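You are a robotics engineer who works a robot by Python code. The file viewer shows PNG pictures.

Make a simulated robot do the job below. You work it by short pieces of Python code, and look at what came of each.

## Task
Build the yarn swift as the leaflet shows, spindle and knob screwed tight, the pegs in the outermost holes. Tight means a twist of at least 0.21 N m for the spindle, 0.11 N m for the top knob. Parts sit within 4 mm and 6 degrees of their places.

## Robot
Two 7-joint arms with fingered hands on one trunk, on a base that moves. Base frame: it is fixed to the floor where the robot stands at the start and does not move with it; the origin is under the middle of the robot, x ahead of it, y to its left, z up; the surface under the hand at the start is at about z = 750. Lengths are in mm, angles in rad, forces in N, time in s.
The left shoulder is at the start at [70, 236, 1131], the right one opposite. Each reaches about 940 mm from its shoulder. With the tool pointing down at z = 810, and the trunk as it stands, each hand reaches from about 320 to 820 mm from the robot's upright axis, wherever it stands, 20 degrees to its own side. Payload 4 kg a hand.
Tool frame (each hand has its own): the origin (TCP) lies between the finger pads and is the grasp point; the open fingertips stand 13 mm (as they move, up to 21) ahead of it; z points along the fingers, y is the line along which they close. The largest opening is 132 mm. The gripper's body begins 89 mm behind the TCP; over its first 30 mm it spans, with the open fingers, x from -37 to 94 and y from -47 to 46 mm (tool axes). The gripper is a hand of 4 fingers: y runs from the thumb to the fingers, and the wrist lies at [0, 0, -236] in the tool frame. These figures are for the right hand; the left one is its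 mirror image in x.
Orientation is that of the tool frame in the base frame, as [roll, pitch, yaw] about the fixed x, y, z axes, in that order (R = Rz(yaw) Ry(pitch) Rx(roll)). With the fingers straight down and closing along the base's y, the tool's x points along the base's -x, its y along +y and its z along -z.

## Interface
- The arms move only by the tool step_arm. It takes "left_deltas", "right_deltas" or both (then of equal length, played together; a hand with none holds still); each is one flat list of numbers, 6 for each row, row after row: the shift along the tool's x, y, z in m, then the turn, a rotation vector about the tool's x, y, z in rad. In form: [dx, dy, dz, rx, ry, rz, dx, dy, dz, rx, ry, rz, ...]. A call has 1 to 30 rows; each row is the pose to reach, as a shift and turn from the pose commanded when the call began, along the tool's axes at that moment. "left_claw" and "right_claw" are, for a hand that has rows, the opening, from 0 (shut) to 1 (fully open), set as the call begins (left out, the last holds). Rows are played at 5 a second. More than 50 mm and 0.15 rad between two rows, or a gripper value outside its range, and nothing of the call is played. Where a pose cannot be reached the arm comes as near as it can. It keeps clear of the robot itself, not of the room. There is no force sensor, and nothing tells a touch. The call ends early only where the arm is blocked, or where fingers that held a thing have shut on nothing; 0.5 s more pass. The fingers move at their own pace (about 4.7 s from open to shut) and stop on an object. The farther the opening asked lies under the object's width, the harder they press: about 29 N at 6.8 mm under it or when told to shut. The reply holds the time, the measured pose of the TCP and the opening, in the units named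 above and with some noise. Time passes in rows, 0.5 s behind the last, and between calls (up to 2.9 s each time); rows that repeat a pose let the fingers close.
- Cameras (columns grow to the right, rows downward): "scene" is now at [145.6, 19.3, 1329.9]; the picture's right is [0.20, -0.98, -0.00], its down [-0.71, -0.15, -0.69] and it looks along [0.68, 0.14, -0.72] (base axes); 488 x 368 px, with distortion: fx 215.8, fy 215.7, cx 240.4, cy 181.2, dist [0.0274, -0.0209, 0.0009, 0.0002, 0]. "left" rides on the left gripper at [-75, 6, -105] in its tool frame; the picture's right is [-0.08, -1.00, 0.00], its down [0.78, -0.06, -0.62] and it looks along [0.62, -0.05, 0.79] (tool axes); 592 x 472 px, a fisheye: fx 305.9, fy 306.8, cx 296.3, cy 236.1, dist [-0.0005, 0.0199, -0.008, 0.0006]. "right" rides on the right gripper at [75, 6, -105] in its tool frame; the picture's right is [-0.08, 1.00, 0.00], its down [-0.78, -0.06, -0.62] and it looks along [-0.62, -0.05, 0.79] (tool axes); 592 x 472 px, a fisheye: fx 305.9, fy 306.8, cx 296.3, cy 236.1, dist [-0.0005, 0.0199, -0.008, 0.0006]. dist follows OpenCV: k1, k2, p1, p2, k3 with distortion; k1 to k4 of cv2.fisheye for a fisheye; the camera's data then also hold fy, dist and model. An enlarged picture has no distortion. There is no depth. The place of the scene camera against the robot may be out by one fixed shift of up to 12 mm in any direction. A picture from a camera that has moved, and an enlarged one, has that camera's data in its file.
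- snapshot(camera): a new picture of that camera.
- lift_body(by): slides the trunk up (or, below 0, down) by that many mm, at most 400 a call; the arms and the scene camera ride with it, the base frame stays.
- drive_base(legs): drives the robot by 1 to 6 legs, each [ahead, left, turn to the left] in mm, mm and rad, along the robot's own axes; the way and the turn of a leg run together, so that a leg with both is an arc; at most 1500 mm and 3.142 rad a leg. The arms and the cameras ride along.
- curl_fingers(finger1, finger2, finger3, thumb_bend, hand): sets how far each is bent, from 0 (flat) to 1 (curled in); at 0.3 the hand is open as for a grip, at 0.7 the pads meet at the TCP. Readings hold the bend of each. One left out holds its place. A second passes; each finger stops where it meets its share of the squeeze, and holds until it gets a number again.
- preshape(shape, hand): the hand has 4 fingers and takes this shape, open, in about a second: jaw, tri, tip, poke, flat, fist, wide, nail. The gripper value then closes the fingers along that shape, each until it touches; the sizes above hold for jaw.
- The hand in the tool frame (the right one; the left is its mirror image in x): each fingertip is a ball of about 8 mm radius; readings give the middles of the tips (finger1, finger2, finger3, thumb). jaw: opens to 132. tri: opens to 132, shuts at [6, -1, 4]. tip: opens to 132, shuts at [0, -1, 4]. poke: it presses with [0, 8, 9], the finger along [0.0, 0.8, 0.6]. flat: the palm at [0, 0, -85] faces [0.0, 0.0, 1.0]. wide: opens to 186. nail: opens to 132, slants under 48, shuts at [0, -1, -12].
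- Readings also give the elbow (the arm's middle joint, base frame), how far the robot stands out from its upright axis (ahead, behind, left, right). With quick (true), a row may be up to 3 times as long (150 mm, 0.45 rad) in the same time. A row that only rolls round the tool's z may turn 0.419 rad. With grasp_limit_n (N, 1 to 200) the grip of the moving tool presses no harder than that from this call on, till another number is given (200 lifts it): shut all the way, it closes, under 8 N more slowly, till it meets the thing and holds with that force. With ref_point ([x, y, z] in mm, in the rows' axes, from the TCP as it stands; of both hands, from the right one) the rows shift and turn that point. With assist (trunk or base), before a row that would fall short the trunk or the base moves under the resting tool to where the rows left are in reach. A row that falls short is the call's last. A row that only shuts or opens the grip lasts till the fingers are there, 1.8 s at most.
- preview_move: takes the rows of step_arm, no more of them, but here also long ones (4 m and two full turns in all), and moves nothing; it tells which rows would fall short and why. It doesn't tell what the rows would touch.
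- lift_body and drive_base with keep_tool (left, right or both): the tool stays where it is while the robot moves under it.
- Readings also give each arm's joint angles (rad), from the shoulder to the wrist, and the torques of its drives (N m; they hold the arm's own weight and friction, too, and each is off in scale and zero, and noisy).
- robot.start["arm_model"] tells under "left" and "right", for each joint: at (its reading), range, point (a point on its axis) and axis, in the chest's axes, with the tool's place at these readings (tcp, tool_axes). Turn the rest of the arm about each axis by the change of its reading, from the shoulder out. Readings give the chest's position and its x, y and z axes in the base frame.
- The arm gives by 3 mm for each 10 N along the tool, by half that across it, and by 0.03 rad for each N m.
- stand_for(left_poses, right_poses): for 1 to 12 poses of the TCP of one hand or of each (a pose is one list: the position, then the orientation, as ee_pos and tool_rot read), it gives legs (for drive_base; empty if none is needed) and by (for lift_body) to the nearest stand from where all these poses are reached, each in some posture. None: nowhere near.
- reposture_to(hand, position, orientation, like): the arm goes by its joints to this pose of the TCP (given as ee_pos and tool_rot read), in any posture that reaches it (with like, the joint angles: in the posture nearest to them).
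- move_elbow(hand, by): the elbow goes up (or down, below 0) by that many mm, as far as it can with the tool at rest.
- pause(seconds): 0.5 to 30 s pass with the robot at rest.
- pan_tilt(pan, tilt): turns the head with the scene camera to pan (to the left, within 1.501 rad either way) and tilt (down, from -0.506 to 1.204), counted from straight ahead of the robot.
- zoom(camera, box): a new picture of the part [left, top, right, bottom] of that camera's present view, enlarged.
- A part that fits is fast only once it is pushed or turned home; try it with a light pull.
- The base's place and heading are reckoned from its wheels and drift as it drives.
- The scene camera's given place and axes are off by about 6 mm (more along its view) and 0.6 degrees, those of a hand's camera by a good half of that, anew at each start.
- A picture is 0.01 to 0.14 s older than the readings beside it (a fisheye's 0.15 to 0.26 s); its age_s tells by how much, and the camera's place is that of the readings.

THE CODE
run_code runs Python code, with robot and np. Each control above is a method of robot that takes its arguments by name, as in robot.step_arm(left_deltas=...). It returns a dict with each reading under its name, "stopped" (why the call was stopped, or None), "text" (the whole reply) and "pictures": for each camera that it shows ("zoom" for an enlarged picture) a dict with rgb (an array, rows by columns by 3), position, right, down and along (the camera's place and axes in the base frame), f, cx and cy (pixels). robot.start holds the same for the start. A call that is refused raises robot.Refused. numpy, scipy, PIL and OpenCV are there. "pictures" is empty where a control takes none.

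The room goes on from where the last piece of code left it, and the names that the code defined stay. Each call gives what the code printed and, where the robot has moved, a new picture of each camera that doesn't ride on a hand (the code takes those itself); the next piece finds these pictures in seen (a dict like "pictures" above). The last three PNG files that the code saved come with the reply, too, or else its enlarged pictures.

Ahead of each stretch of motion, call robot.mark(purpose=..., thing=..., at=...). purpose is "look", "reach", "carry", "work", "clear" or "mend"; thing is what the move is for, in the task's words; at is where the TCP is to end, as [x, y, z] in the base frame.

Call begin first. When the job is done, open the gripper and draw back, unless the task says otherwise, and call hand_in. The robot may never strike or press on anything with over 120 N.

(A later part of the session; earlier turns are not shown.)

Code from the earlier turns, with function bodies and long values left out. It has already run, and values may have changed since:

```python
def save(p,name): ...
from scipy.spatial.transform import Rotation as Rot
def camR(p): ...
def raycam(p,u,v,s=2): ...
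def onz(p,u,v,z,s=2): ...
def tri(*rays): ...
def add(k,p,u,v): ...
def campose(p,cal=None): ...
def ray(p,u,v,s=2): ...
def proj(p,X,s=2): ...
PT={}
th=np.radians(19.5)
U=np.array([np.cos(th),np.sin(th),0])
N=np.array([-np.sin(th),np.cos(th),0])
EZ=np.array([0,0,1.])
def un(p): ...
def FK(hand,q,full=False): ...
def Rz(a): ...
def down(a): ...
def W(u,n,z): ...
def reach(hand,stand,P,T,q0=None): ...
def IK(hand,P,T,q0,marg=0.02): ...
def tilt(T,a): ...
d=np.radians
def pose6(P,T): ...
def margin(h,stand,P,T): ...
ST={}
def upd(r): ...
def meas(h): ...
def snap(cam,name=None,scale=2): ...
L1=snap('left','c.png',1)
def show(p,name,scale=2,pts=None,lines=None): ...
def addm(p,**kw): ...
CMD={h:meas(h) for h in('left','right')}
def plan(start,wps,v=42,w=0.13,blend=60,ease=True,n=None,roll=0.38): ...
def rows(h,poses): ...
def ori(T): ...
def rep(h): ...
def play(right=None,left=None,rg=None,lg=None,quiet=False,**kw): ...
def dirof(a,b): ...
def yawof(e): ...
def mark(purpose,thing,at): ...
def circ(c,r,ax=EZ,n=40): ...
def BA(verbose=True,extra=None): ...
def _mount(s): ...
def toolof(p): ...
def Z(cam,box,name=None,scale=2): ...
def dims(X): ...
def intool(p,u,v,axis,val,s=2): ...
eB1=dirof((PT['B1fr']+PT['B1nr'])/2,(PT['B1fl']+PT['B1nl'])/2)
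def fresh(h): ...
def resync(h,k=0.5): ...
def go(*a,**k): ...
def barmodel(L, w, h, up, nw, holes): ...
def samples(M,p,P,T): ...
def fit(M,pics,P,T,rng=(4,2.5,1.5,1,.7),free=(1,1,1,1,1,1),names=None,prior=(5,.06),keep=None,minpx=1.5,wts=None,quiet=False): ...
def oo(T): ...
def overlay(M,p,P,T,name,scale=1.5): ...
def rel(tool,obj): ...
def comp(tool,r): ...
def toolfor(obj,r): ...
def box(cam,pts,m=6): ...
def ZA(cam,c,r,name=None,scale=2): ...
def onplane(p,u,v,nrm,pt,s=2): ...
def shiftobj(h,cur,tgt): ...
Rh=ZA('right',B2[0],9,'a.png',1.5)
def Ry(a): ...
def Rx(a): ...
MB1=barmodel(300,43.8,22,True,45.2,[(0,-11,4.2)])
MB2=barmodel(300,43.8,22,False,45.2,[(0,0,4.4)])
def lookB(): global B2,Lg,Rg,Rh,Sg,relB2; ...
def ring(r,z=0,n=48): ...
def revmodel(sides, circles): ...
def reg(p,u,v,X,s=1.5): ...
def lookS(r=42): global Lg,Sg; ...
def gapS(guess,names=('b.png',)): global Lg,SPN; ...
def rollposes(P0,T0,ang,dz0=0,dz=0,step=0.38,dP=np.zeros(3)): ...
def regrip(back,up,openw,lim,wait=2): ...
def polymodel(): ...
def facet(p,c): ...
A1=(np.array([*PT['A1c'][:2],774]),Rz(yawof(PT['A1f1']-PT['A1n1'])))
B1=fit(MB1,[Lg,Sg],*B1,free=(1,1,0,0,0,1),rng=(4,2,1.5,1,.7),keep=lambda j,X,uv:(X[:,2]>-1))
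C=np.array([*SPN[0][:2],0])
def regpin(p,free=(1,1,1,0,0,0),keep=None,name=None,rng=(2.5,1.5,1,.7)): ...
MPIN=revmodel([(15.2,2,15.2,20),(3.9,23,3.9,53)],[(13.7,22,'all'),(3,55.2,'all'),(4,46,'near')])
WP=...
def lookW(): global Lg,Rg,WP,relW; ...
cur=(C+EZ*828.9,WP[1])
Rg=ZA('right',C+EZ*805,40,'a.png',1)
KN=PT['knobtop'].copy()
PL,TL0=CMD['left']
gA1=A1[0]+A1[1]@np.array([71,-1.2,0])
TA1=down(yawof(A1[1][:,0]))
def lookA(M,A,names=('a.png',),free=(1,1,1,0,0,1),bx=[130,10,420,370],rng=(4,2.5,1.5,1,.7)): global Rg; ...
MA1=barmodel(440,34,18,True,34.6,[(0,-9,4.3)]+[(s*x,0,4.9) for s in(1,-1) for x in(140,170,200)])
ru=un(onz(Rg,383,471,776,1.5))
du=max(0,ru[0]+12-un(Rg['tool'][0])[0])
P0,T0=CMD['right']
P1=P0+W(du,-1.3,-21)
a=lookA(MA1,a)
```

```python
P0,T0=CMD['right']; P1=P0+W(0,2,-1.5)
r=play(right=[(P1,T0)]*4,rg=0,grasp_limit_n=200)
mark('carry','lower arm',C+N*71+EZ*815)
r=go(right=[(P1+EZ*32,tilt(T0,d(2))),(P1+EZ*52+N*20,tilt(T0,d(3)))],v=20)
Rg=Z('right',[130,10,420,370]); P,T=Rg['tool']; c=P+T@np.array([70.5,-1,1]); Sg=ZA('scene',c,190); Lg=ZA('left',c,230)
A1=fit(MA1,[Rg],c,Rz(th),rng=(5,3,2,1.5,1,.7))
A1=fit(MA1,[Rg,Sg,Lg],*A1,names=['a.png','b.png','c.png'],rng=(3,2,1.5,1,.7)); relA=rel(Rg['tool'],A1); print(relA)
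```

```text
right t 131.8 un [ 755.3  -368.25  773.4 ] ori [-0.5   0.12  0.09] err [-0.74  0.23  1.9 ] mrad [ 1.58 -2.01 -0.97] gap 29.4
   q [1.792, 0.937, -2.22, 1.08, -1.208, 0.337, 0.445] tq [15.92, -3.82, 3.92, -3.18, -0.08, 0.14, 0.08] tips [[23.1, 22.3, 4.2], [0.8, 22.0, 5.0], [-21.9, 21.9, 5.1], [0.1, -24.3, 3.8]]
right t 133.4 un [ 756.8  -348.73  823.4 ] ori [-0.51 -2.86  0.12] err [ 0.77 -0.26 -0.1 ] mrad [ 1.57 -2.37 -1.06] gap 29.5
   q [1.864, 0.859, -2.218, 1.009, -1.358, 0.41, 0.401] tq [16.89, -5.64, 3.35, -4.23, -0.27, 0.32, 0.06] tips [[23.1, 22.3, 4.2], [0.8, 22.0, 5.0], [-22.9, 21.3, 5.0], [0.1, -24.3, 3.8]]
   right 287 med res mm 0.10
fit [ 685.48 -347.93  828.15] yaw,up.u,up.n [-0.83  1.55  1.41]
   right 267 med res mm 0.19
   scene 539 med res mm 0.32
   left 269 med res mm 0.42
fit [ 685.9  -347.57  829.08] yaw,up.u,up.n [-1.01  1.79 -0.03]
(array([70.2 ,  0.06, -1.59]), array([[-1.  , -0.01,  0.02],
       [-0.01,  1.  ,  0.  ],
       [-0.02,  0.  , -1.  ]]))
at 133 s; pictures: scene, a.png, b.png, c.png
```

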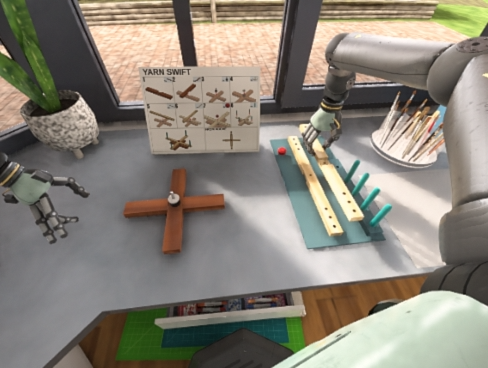

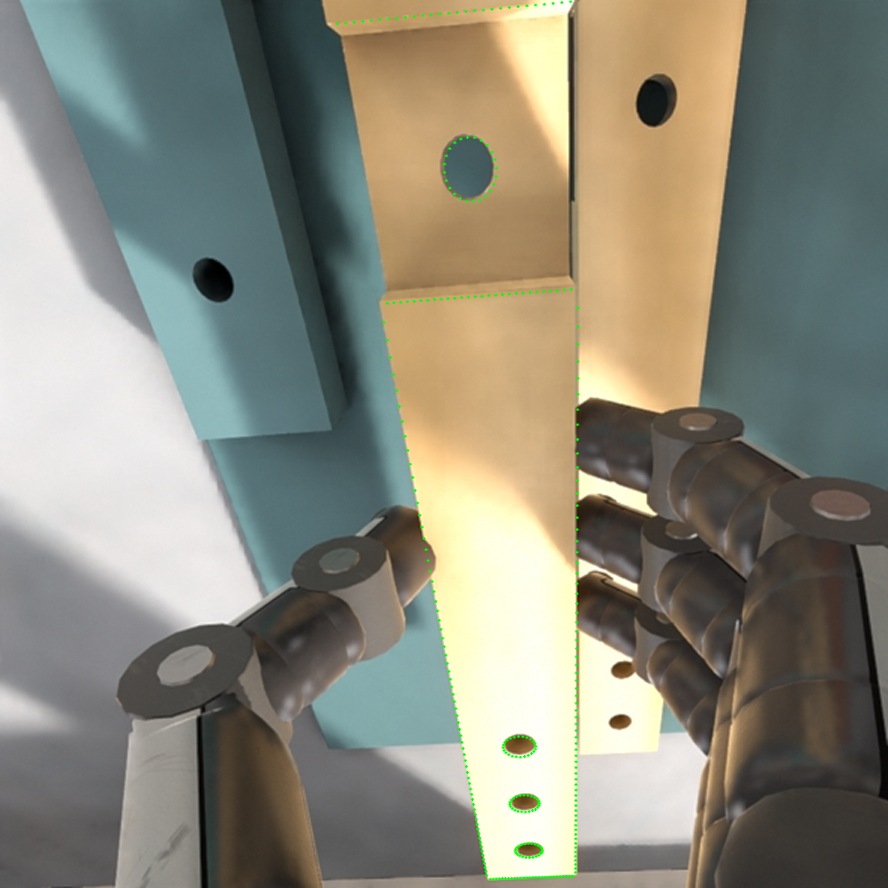

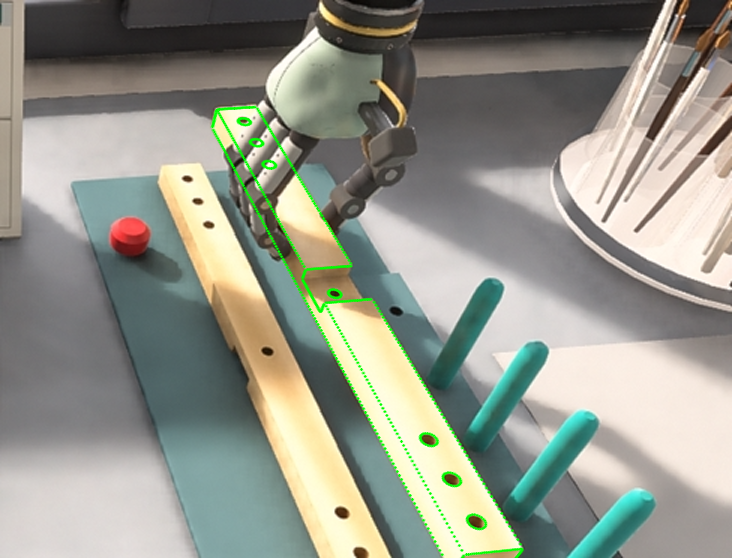

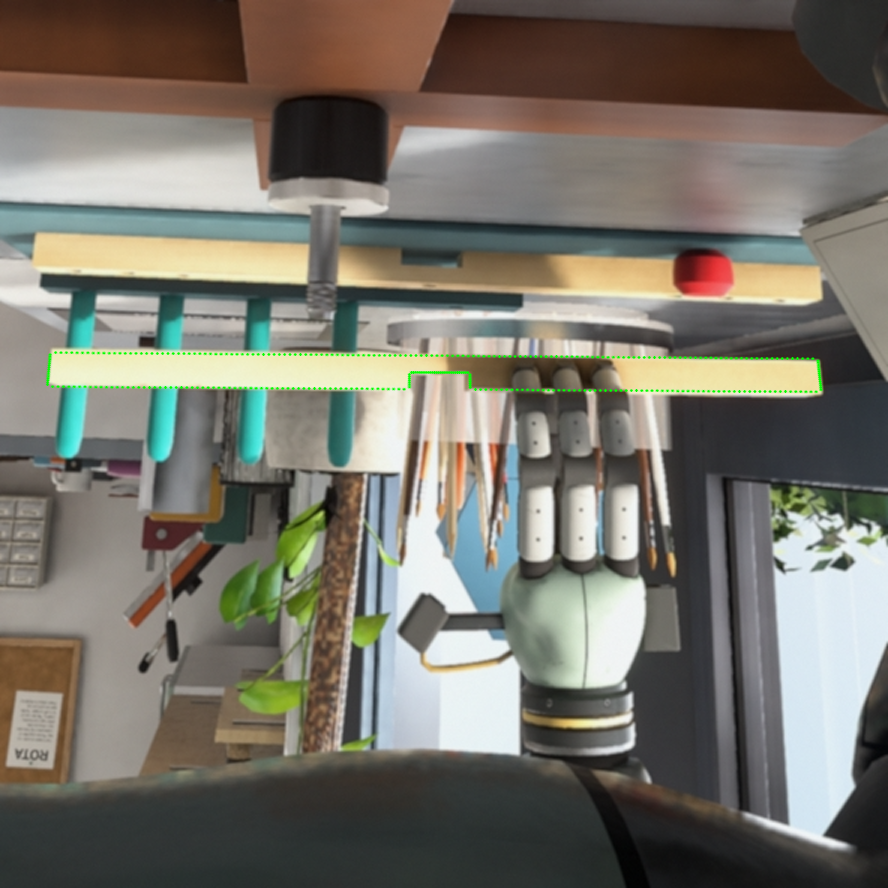

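```python
A1=fit(MA1,[Rg],*A1,rng=(2,1.5,1,.7)); relA=rel(Rg['tool'],A1)
Sg=ZA('scene',C+EZ*785,150); Sg2=ZA('scene',C+EZ*800,50); Lg=ZA('left',C+EZ*800,42)
B1=fit(MB1,[Sg],*B1,free=(1,1,0,0,0,1),rng=(3,2,1.5,1,.7),keep=lambda j,X,uv:(X[:,2]>-1))
SPN=fit(MPIN,[Lg,Sg2],C+EZ*772.2,Rz(th),free=(1,1,1,0,0,0),rng=(2,1.2,1,.7),keep=lambda j,X,uv:(X[:,2]>28)|(X[:,2]<17))
C=np.array([*SPN[0][:2],0])
TA=B1[1].copy(); Pt,Tt=toolfor((C+EZ*850,TA),relA); resync('right',.3)
wp=[(W(700,-260,850),Rz(d(-82))@Tt),(W(630,130,872),Tt),(Pt+EZ*20,Tt),(Pt,Tt)]
for P,T in plan(CMD['right'],wp)[::2]:
    o,R=comp((P,T),relA); print(un(o-220*R[:,0]),un(o+220*R[:,0]))
go(right=wp,pre=True)
```

```text
right 288 med res mm 0.10
fit [ 685.48 -347.93  828.14] yaw,up.u,up.n [-0.83  1.55  1.43]
   scene 303 med res mm 0.21
fit [618.9  147.39 772.43] yaw,up.u,up.n [88.83  0.    0.  ]
   left 102 med res mm 0.14
   scene 95 med res mm 0.21
fit [619.33 147.5  773.01] yaw,up.u,up.n [0. 0. 0.]
[ 457.24 -337.25  836.54] [ 897.13 -335.29  826.59]
[ 421.7  -301.48  848.74] [ 859.81 -260.77  846.33]
[ 413.   -296.96  854.78] [ 836.55 -177.8   854.78]
[ 429.49 -295.82  858.68] [809.67 -74.31 858.68]
[ 461.96 -284.88  862.58] [774.49  24.83 862.58]
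[ 507.56 -260.85  866.47] [732.5  117.31 866.47]
[ 562.58 -220.85  870.36] [685.57 201.61 870.36]
[ 625.23 -175.68  873.15] [638.42 264.12 873.15]
[617.61 -96.38 871.2 ] [626.59 343.52 871.2 ]
[614.84 -72.46 850.  ] [623.81 367.45 850.  ]
19 rows every row is in reach
right fingertips at the last pose, as now bent (base frame): [[498.0, 384.0, 844.0], [490.0, 405.0, 843.0], [484.0, 427.0, 843.0], [534.0, 420.0, 844.0]]
at 133 s; pictures: scene, 445_zoom.png, 448_zoom.png, 451_zoom.png
```

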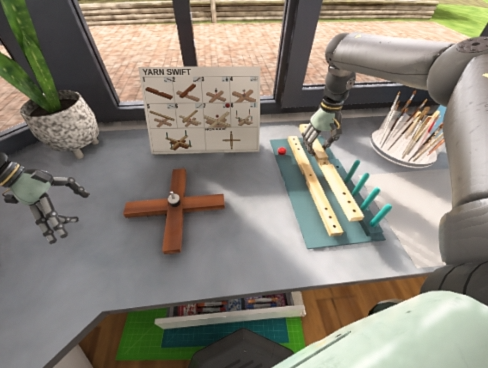

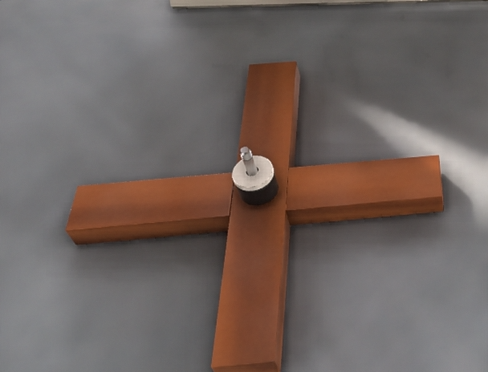

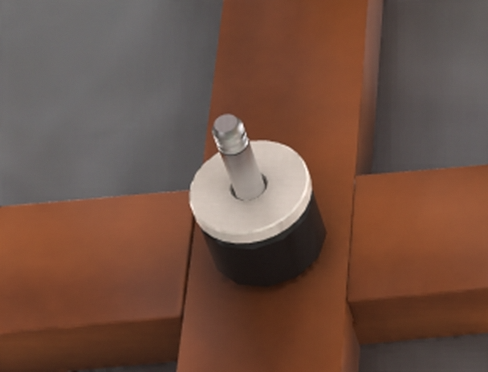

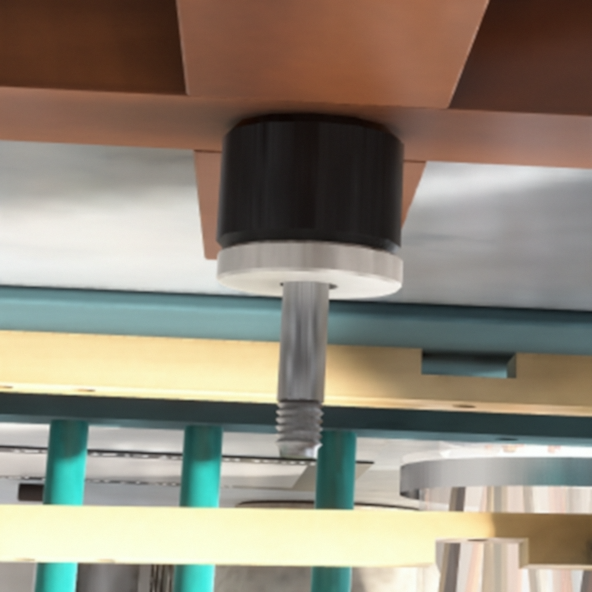

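```python
r=go(right=wp)
def lookArm(M):
    global Rg,Rh,Sg,Lg,AP,relA
    Rg=Z('right',[130,10,420,370]); AP=fit(M,[Rg],*comp(Rg['tool'],relA),rng=(3,2,1.5,1,.7)); relA=rel(Rg['tool'],AP); print(relA[0],un(campose(Rg)[0]))
    Rh=ZA('right',AP[0]-9*EZ,9,'a.png',1.5); Sg=ZA('scene',C+EZ*820,50,'c.png',1.5); Lg=ZA('left',C+EZ*815,42,'b.png',1)
lookArm(MA1)
```

```text
right t 138.1 un [619.66 221.14 848.6 ] ori [89.3  -1.48 -1.47] err [-0.14  3.11  1.01] mrad [-0.65 -2.01 -0.24] gap 29.5
   q [1.883, -0.211, -2.147, 0.984, -1.208, 0.63, -0.077] tq [19.0, 4.01, 2.48, -6.48, -0.23, 0.12, 0.08] tips [[23.1, 22.3, 4.2], [0.8, 22.0, 5.0], [-22.9, 21.3, 5.0], [0.1, -24.3, 3.8]]
   right 289 med res mm 0.10
fit [618.6  151.72 849.08] yaw,up.u,up.n [89.02 -0.22 -0.09]
[70.49 -0.36 -0.28] [614.37 151.21 958.99]
at 138 s; pictures: scene, a.png, c.png, b.png
```

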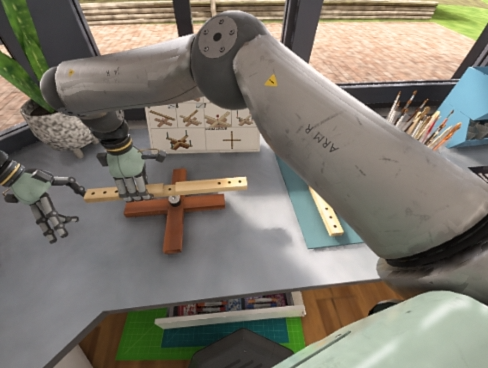

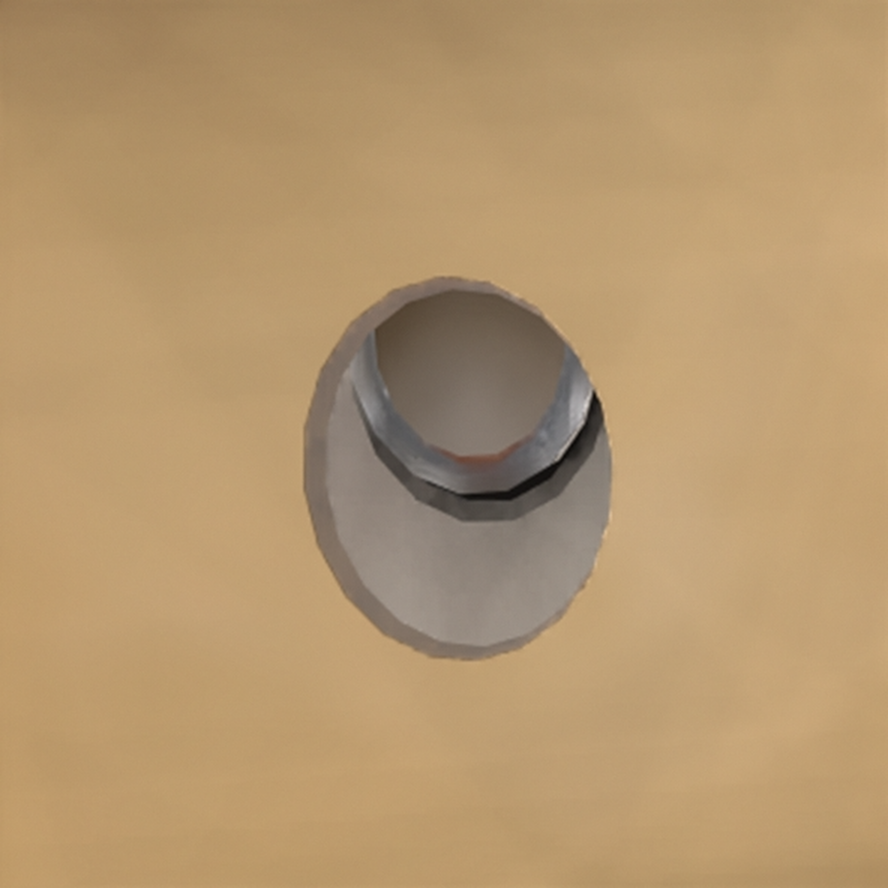

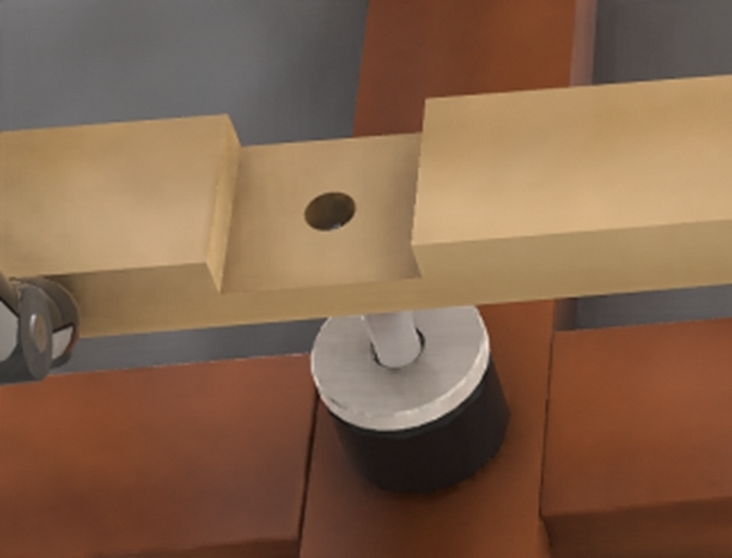

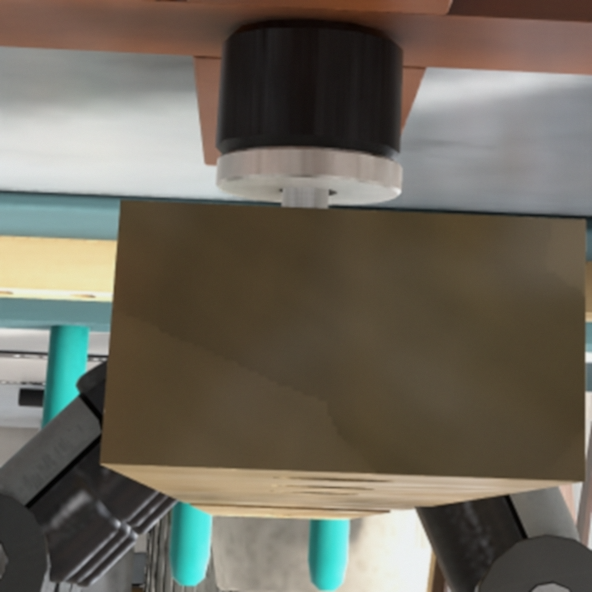

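```python
off=onz(Rh,458,468,AP[0][2]-9,1.5)-onz(Rh,470,340,827.4,1.5); off[2]=0; print(un(off))
P0,T0=CMD['right']
r=play(right=[(P0-off*.6-EZ*1,T0),(P0-off-EZ*2.4,T0)])
lookArm(MA1)
```

```text
[0.36 3.13 0.  ]
right t 139.0 un [619.13 216.66 845.  ] ori [89.25 -1.48 -1.36] err [-0.31  1.76 -0.19] mrad [ 1.35 -2.03 -1.24] gap 29.5
   q [1.88, -0.19, -2.14, 1.012, -1.204, 0.611, -0.068] tq [18.99, 2.17, 2.04, -6.54, -0.16, 0.22, 0.04] tips [[23.1, 22.3, 4.2], [0.8, 22.0, 5.0], [-22.9, 21.3, 5.0], [0.1, -24.3, 3.8]]
   right 289 med res mm 0.10
fit [619.22 144.84 846.3 ] yaw,up.u,up.n [88.84 -0.05 -0.18]
[70.49 -0.33 -0.3 ] [615.07 144.17 956.19]
at 139 s; pictures: scene, a.png, c.png, b.png
```

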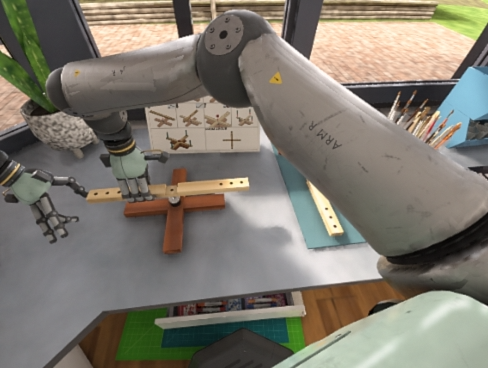

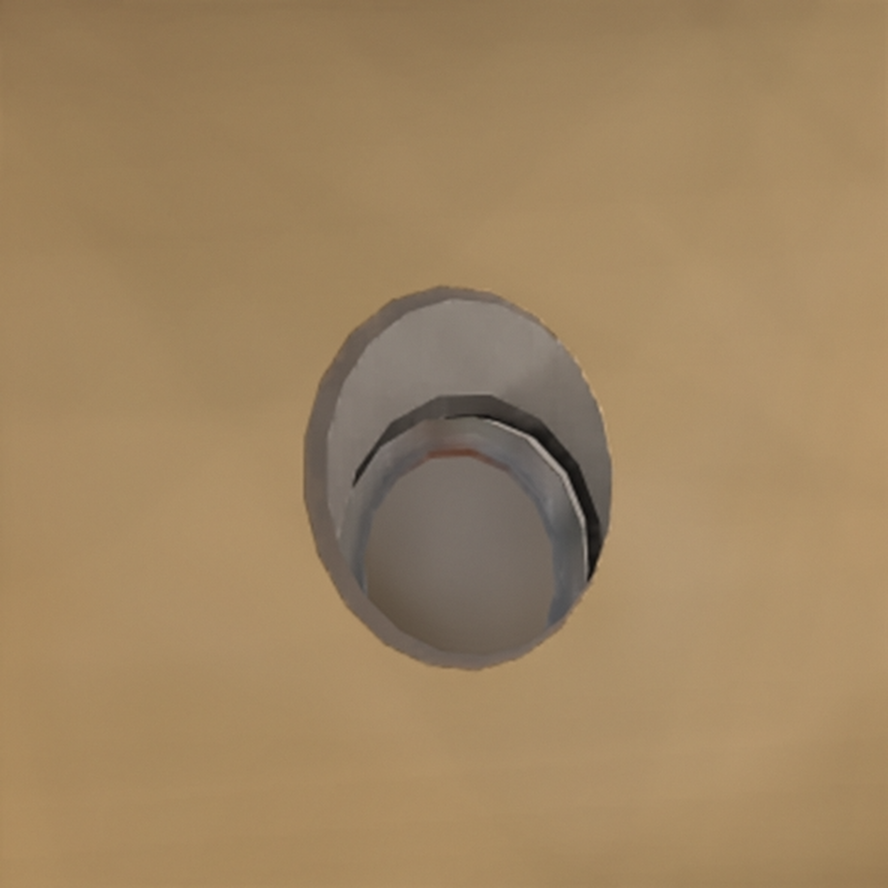

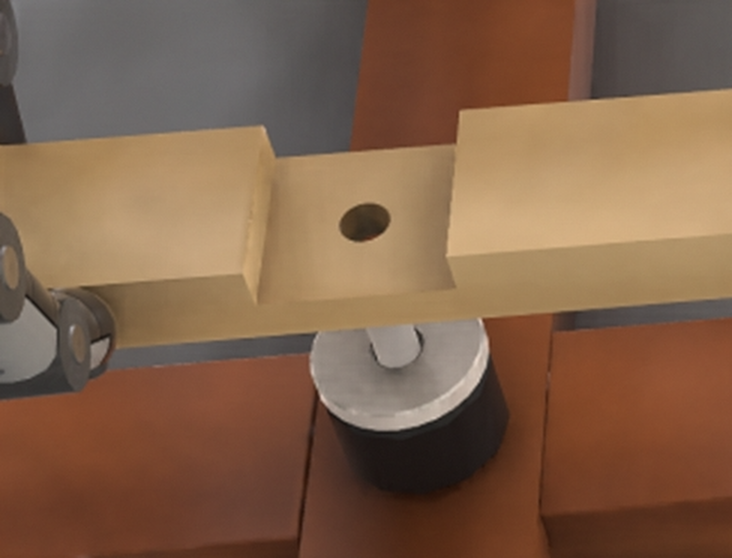

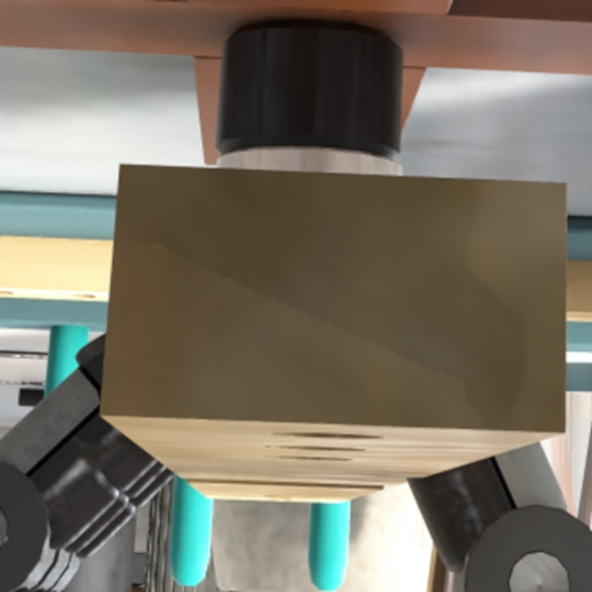

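```python
off=onz(Rh,458,478,AP[0][2]-9,1.5)-onz(Rh,461,568,827.4,1.5); off[2]=0; print(un(off))
P0,T0=CMD['right']
r=play(right=[(P0-off*.7-EZ*.3,T0),(P0-off*.7-EZ*1.5,T0),(P0-off*.7-EZ*3,T0)])
lookArm(MA1)
```

```text
[-0.56 -2.33  0.  ]
right t 139.9 un [618.32 217.05 843.4 ] ori [89.3  -1.48 -1.41] err [-1.51  0.52  1.21] mrad [ 0.35 -2.02 -0.24] gap 29.5
   q [1.876, -0.194, -2.142, 1.007, -1.203, 0.611, -0.068] tq [18.91, 3.79, 1.98, -6.14, -0.39, 0.19, 0.09] tips [[23.1, 22.3, 4.2], [0.8, 22.0, 5.0], [-22.9, 21.3, 5.0], [0.1, -24.3, 3.8]]
   right 277 med res mm 0.10
fit [619.25 146.32 843.56] yaw,up.u,up.n [88.83  0.05 -0.56]
[70.54 -0.45  0.25] [614.8  145.85 953.99]
at 140 s; pictures: scene, a.png, c.png, b.png
```

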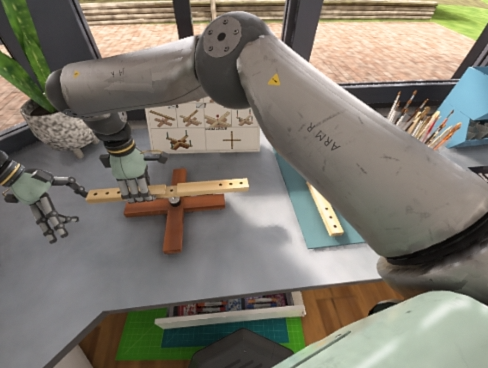

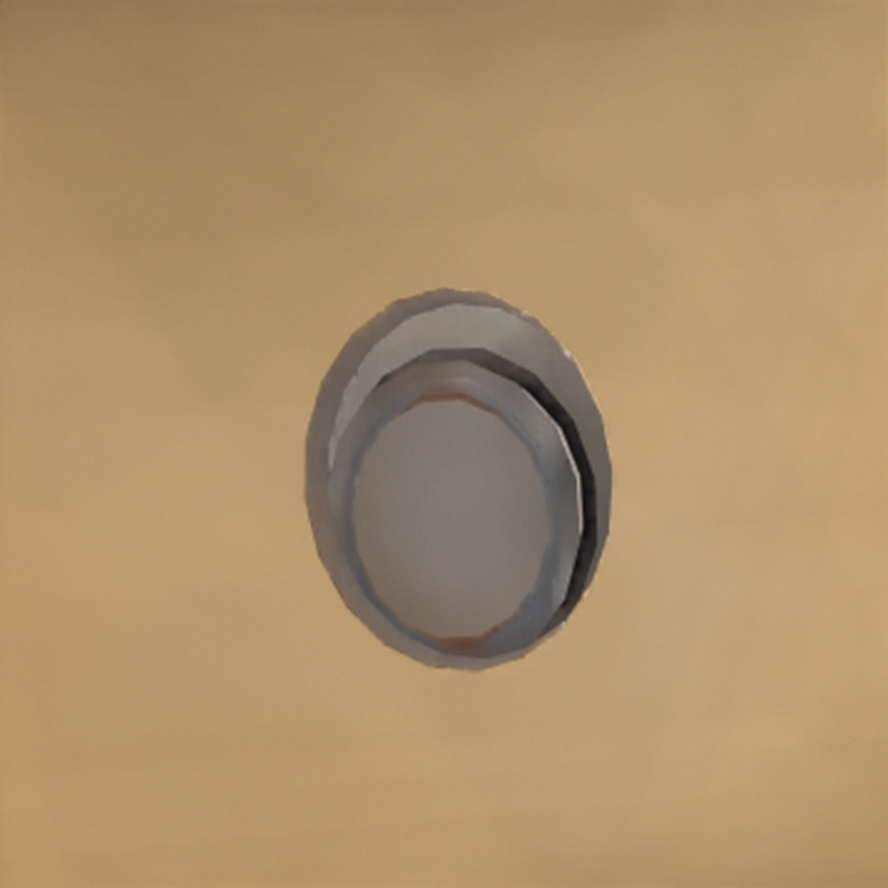

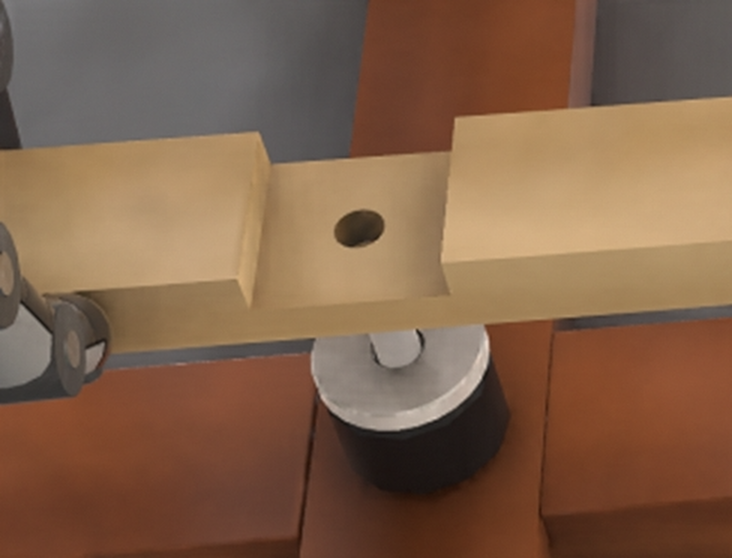

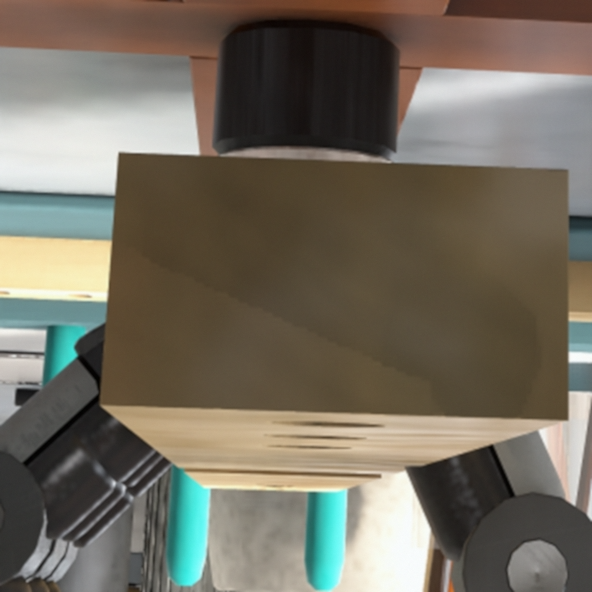

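```python
off=onz(Rh,458,479,AP[0][2]-9,1.5)-onz(Rh,451,520,827.4,1.5); off[2]=0; print(un(off))
P0,T0=CMD['right']
r=play(right=[(P0-off*.8-EZ*z,T0) for z in(.5,2.5,5.5,9)])
lookArm(MA1)
```

```text
[-0.61 -1.02  0.  ]
right t 140.9 un [619.15 217.29 832.4 ] ori [89.3  -1.48 -1.41] err [-1.18 -0.06 -0.79] mrad [ 0.35 -2.02 -0.24] gap 29.5
   q [1.859, -0.199, -2.149, 0.998, -1.194, 0.6, -0.068] tq [18.53, 2.15, 2.19, -5.58, -0.31, 0.29, 0.02] tips [[23.1, 22.3, 4.2], [0.1, 20.8, 4.7], [-22.9, 21.3, 5.0], [0.1, -24.3, 3.8]]
   right 276 med res mm 0.10
fit [618.13 146.44 833.76] yaw,up.u,up.n [88.77 -0.09 -0.53]
[70.53 -0.44  0.24] [613.7  146.04 944.19]
at 141 s; pictures: scene, a.png, c.png, b.png
```

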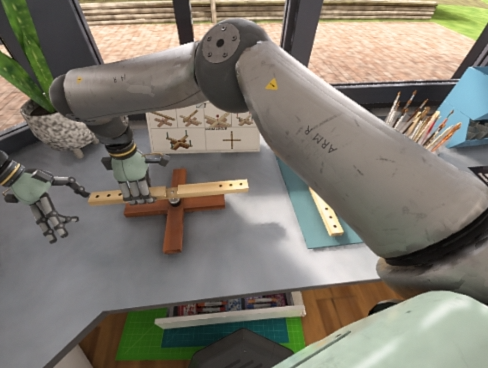

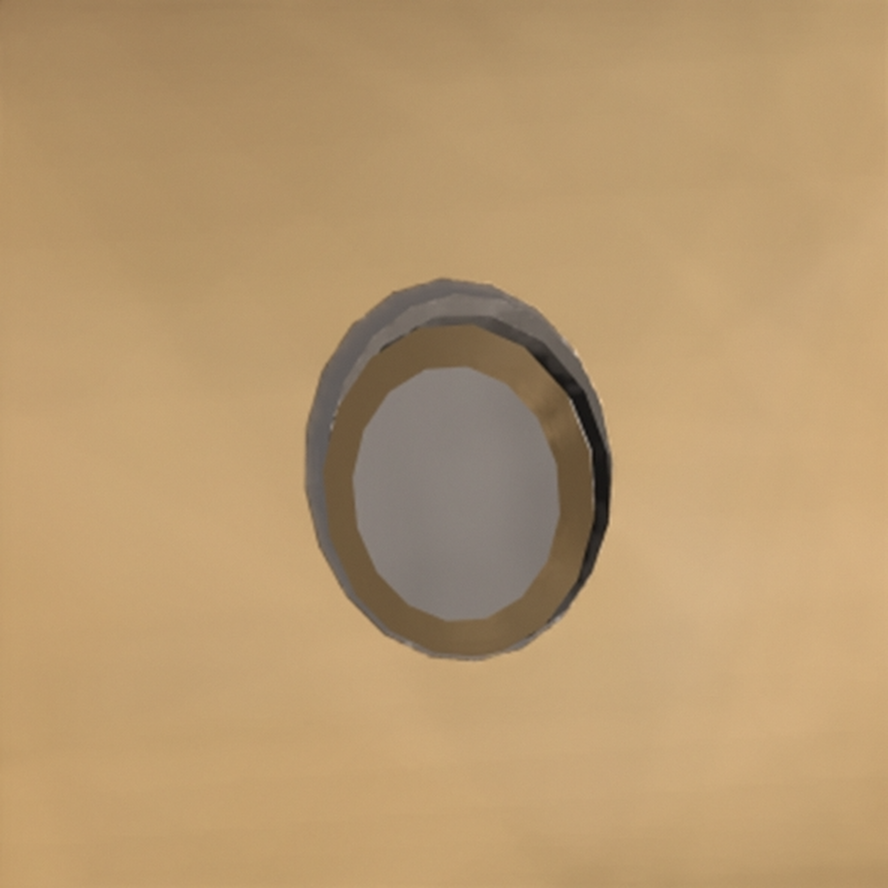

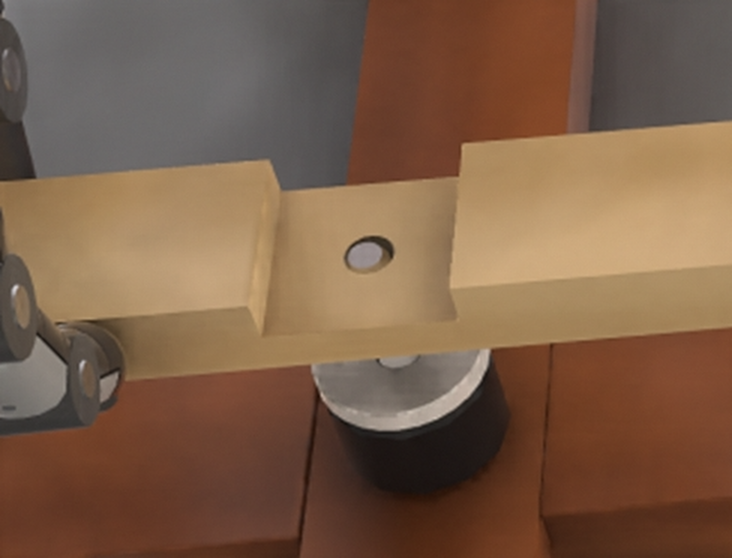

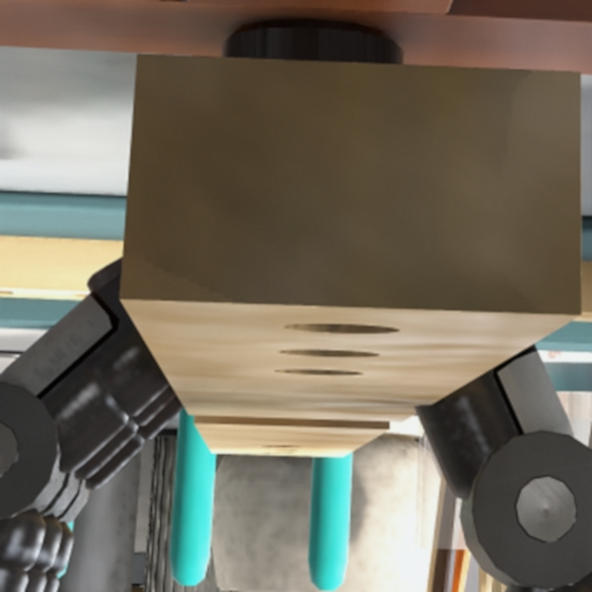

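```python
P0,T0=CMD['right']
r=play(right=[(P0+W(.2,.4,-z),T0) for z in(3,8,13,16.5,18.5)])
Rg=Z('right',[130,10,420,370]); AP=fit(MA1,[Rg],*comp(Rg['tool'],relA),rng=(3,2,1.5,1,.7)); print(rel(Rg['tool'],AP)[0])
Sg=ZA('scene',C+EZ*810,50,'c.png',1.5); Lg=ZA('left',C+EZ*800,50,'b.png',1)
```

```text
right t 142.3 un [620.65 218.24 817.7 ] ori [89.17 -1.49 -1.93] err [0.13 0.49 3.01] mrad [-8.65 -1.91 -2.23] gap 30.0
   q [1.829, -0.22, -2.169, 0.963, -1.185, 0.599, -0.072] tq [16.04, 1.89, 1.46, -4.44, 0.0, -0.18, -0.02] tips [[22.5, 21.2, 3.6], [0.1, 20.8, 4.7], [-22.9, 21.3, 5.0], [0.1, -24.3, 3.8]]
   right 119 med res mm 0.14
fit [618.62 148.6  830.25] yaw,up.u,up.n [87.83 -7.48  3.17]
[69.15  0.62 -8.99]
at 142 s; pictures: scene, c.png, b.png
```

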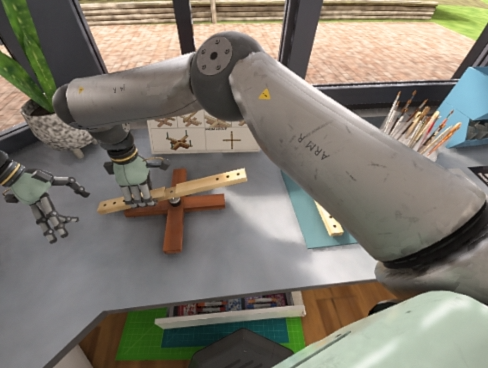

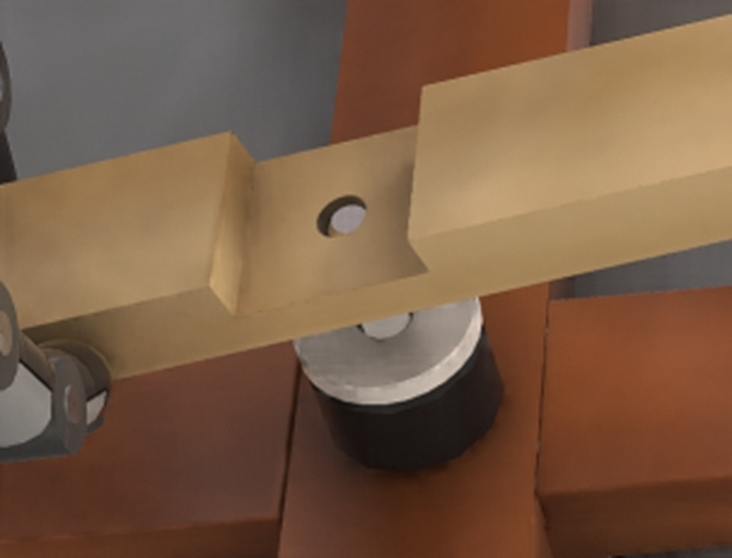

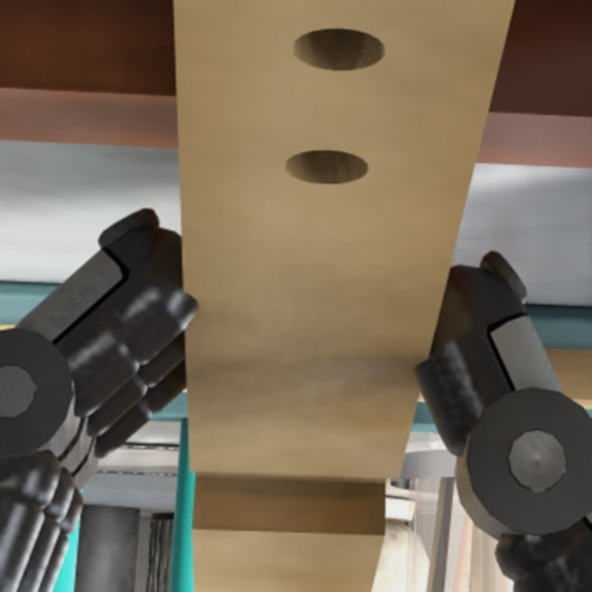

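```python
Sg=ZA('scene',C+EZ*805,180); Sg2=ZA('scene',C+EZ*810,50); Lg=ZA('left',C+EZ*790,110)
AP=fit(MA1,[Rg],Rg['tool'][0]+W(0,-68,16),TA@Ry(d(10)),rng=(5,3,2,1.5,1,.7),names=['a.png']); print(rel(Rg['tool'],AP)[0])
a=fit(MA1,[Sg],*AP,rng=(3,2,1.5,1,.7))
b2=fit(MB2,[Sg,Lg],C+EZ*772.3+U*3,TA@Rz(-np.pi/2),free=(1,1,1,1,1,1),rng=(5,3,2,1.5,1,.7),keep=lambda j,X,uv:(X[:,2]>-1),names=['b.png','c.png'])
b1=fit(MB1,[Sg],C+EZ*772.3+U*3,TA,free=(1,1,0,0,0,1),rng=(5,3,2,1.5,1,.7),keep=lambda j,X,uv:(X[:,2]>-1))
```

```text
right 302 med res mm 0.11
fit [619.84 149.91 836.61] yaw,up.u,up.n [89.02  0.08 12.6 ]
[ 68.07  -0.45 -15.42]
   scene 675 med res mm 0.07
fit [617.22 149.74 839.62] yaw,up.u,up.n [88.74  0.56 12.86]
   scene 238 med res mm 0.24
   left 127 med res mm 0.10
fit [618.11 147.03 772.58] yaw,up.u,up.n [-1.42  0.04  0.14]
   scene 233 med res mm 0.25
fit [619.37 147.16 772.3 ] yaw,up.u,up.n [88.61  0.    0.  ]
at 142 s; pictures: a.png, b.png, c.png
```

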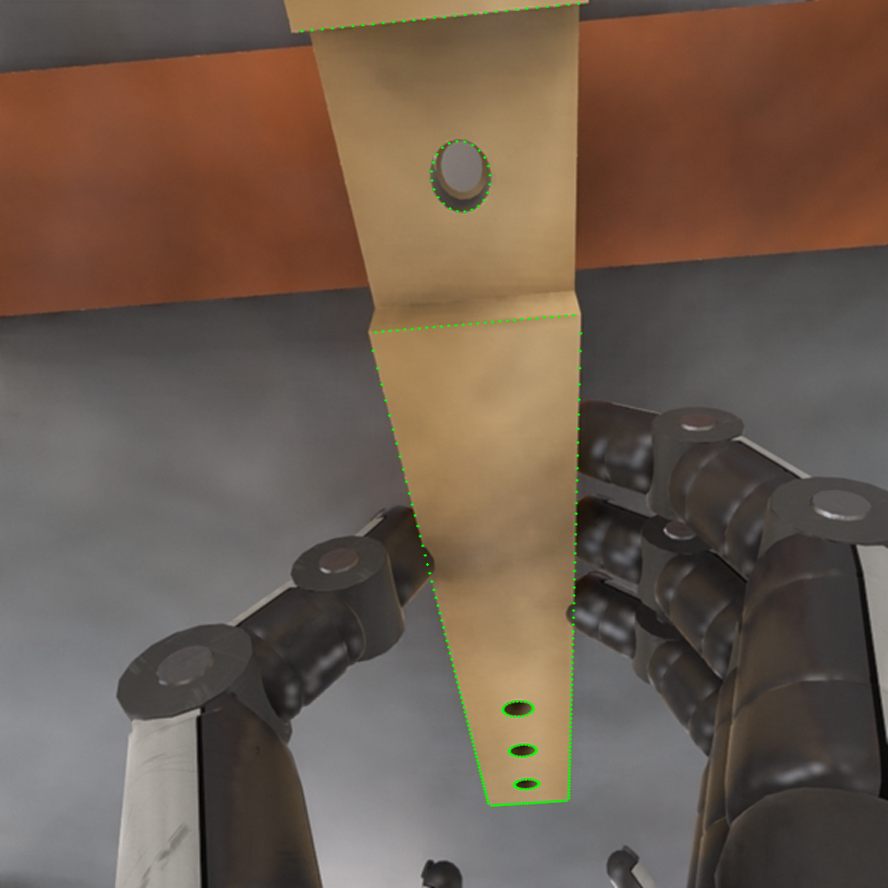

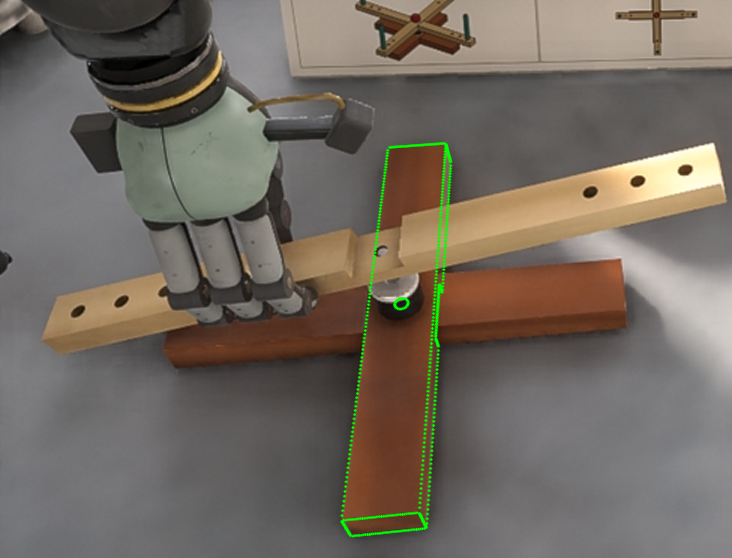

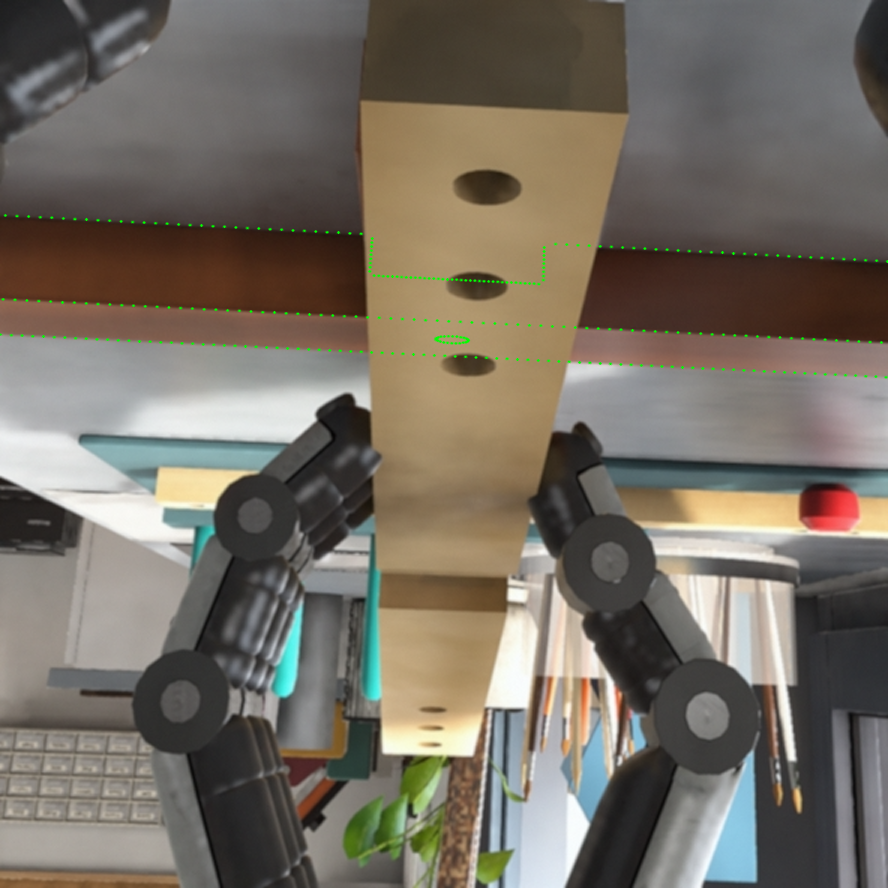

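```python
Rh=ZA('right',AP[0]-9*EZ,9); pin=onz(Rg,461,167,825.4,1.5); print(un(pin))
P,T=Rg['tool']; g=P+T@np.array([0,0,5]); gA=AP[1].T@(g-AP[0]); print('grip in arm',gA)
gT=np.array([*pin[:2],835.3])+TA@gA; Rr=Rot.from_rotvec(-TA[:,1]*d(7)).as_matrix(); Tt=Rr@CMD['right'][1]
Pt=gT-Tt@np.array([0,0,5]); print(un(P),un(Pt),un(CMD['right'][0]),ori(Tt))
Pc=CMD['right'][0]+(Pt-P); Pc[2]=Pt[2]
mark('mend','lower arm',Pc)
r=go(right=[(Pc,Tt)],v=8,w=.06)
relA=rel((Pt,Tt),(np.array([*pin[:2],835.3]),TA))
def lookArm(M,hz=-9):
    global Rg,Rh,Sg,Lg,AP,relA
    Rg=Z('right',[130,10,420,370]); AP=fit(M,[Rg],*comp(Rg['tool'],relA),rng=(6,4,3,2,1.5,1,.7)); relA=rel(Rg['tool'],AP); print(relA[0],un(campose(Rg)[0]))
    Rh=ZA('right',AP[0]+hz*EZ,9,'a.png',1); Sg=ZA('scene',C+EZ*815,50,'c.png',1.5)
lookArm(MA1)
```

```text
[619.69 146.72 825.4 ]
grip in arm [70.63  1.3  -7.77]
[619.82 217.35 818.62] [619.96 216.88 832.51] [620.52 217.75 814.69] [89.5  -1.46  5.56]
right t 143.6 un [619.36 216.68 833.8 ] ori [89.42 -1.4   5.34] err [-1.31 -0.6   1.29] mrad [-3.81 -0.85 -1.42] gap 29.8
   q [1.848, -0.049, -2.047, 1.168, -1.112, 0.473, -0.01] tq [18.9, 1.74, 2.82, -5.4, 0.05, 0.22, 0.05] tips [[22.8, 22.4, 5.2], [0.1, 20.8, 4.7], [-22.9, 21.3, 5.0], [0.1, -24.3, 3.8]]
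   right 279 med res mm 0.11
fit [618.78 146.91 836.85] yaw,up.u,up.n [88.89  0.2   1.19]
[ 69.15  -0.45 -10.28] [613.91 133.17 935.86]
at 144 s; pictures: scene, a.png, c.png
```

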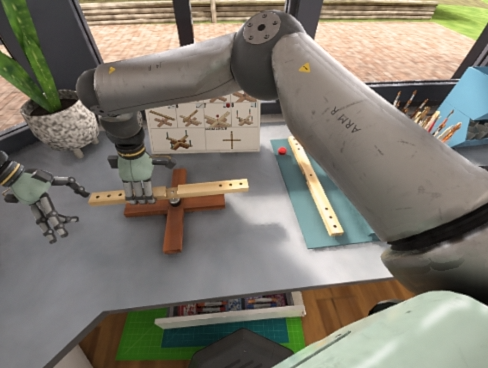

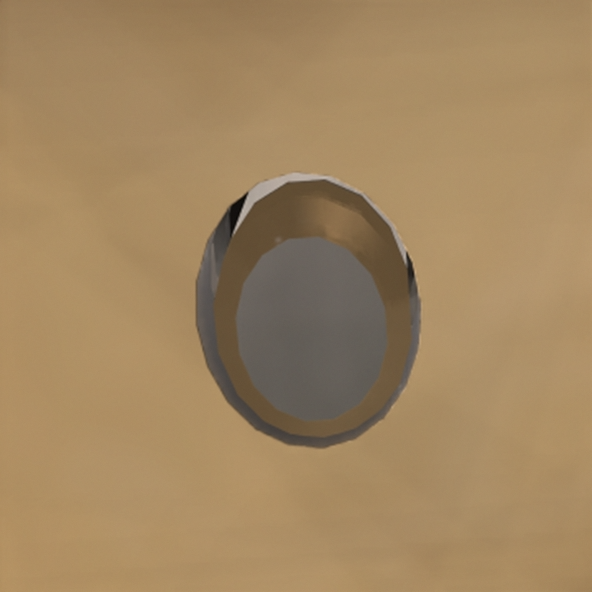

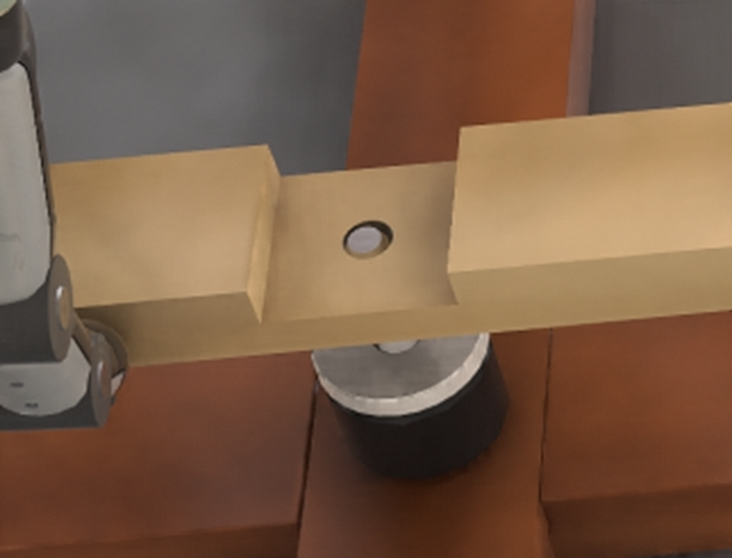

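```python
P0,T0=CMD['right']; piv=P0+T0@np.array([0,0,5]); Rr=Rot.from_rotvec(-TA[:,1]*d(1.2)).as_matrix(); T1=Rr@T0; P1=piv-T1@np.array([0,0,5])
r=play(right=[(P1+W(0,n,-z),T1) for n,z in((.5,0),(1,.5),(1.3,1.5))])
lookArm(MA1)
```

```text
right t 144.8 un [618.61 217.58 830.7 ] ori [89.46 -1.5   6.66] err [-2.05 -0.9  -0.3 ] mrad [-1.72  1.31 -1.2 ] gap 29.8
   q [1.838, -0.026, -2.035, 1.189, -1.093, 0.457, -0.005] tq [18.78, 2.51, 3.65, -4.9, 0.19, 0.08, 0.01] tips [[22.8, 22.4, 5.2], [0.1, 20.8, 4.7], [-22.9, 21.3, 5.0], [0.1, -24.3, 3.8]]
   right 285 med res mm 0.12
fit [618.56 147.98 831.89] yaw,up.u,up.n [88.75  0.71 -0.86]
[69.23 -0.43 -9.37] [614.23 131.77 931.47]
at 145 s; pictures: scene, a.png, c.png
```

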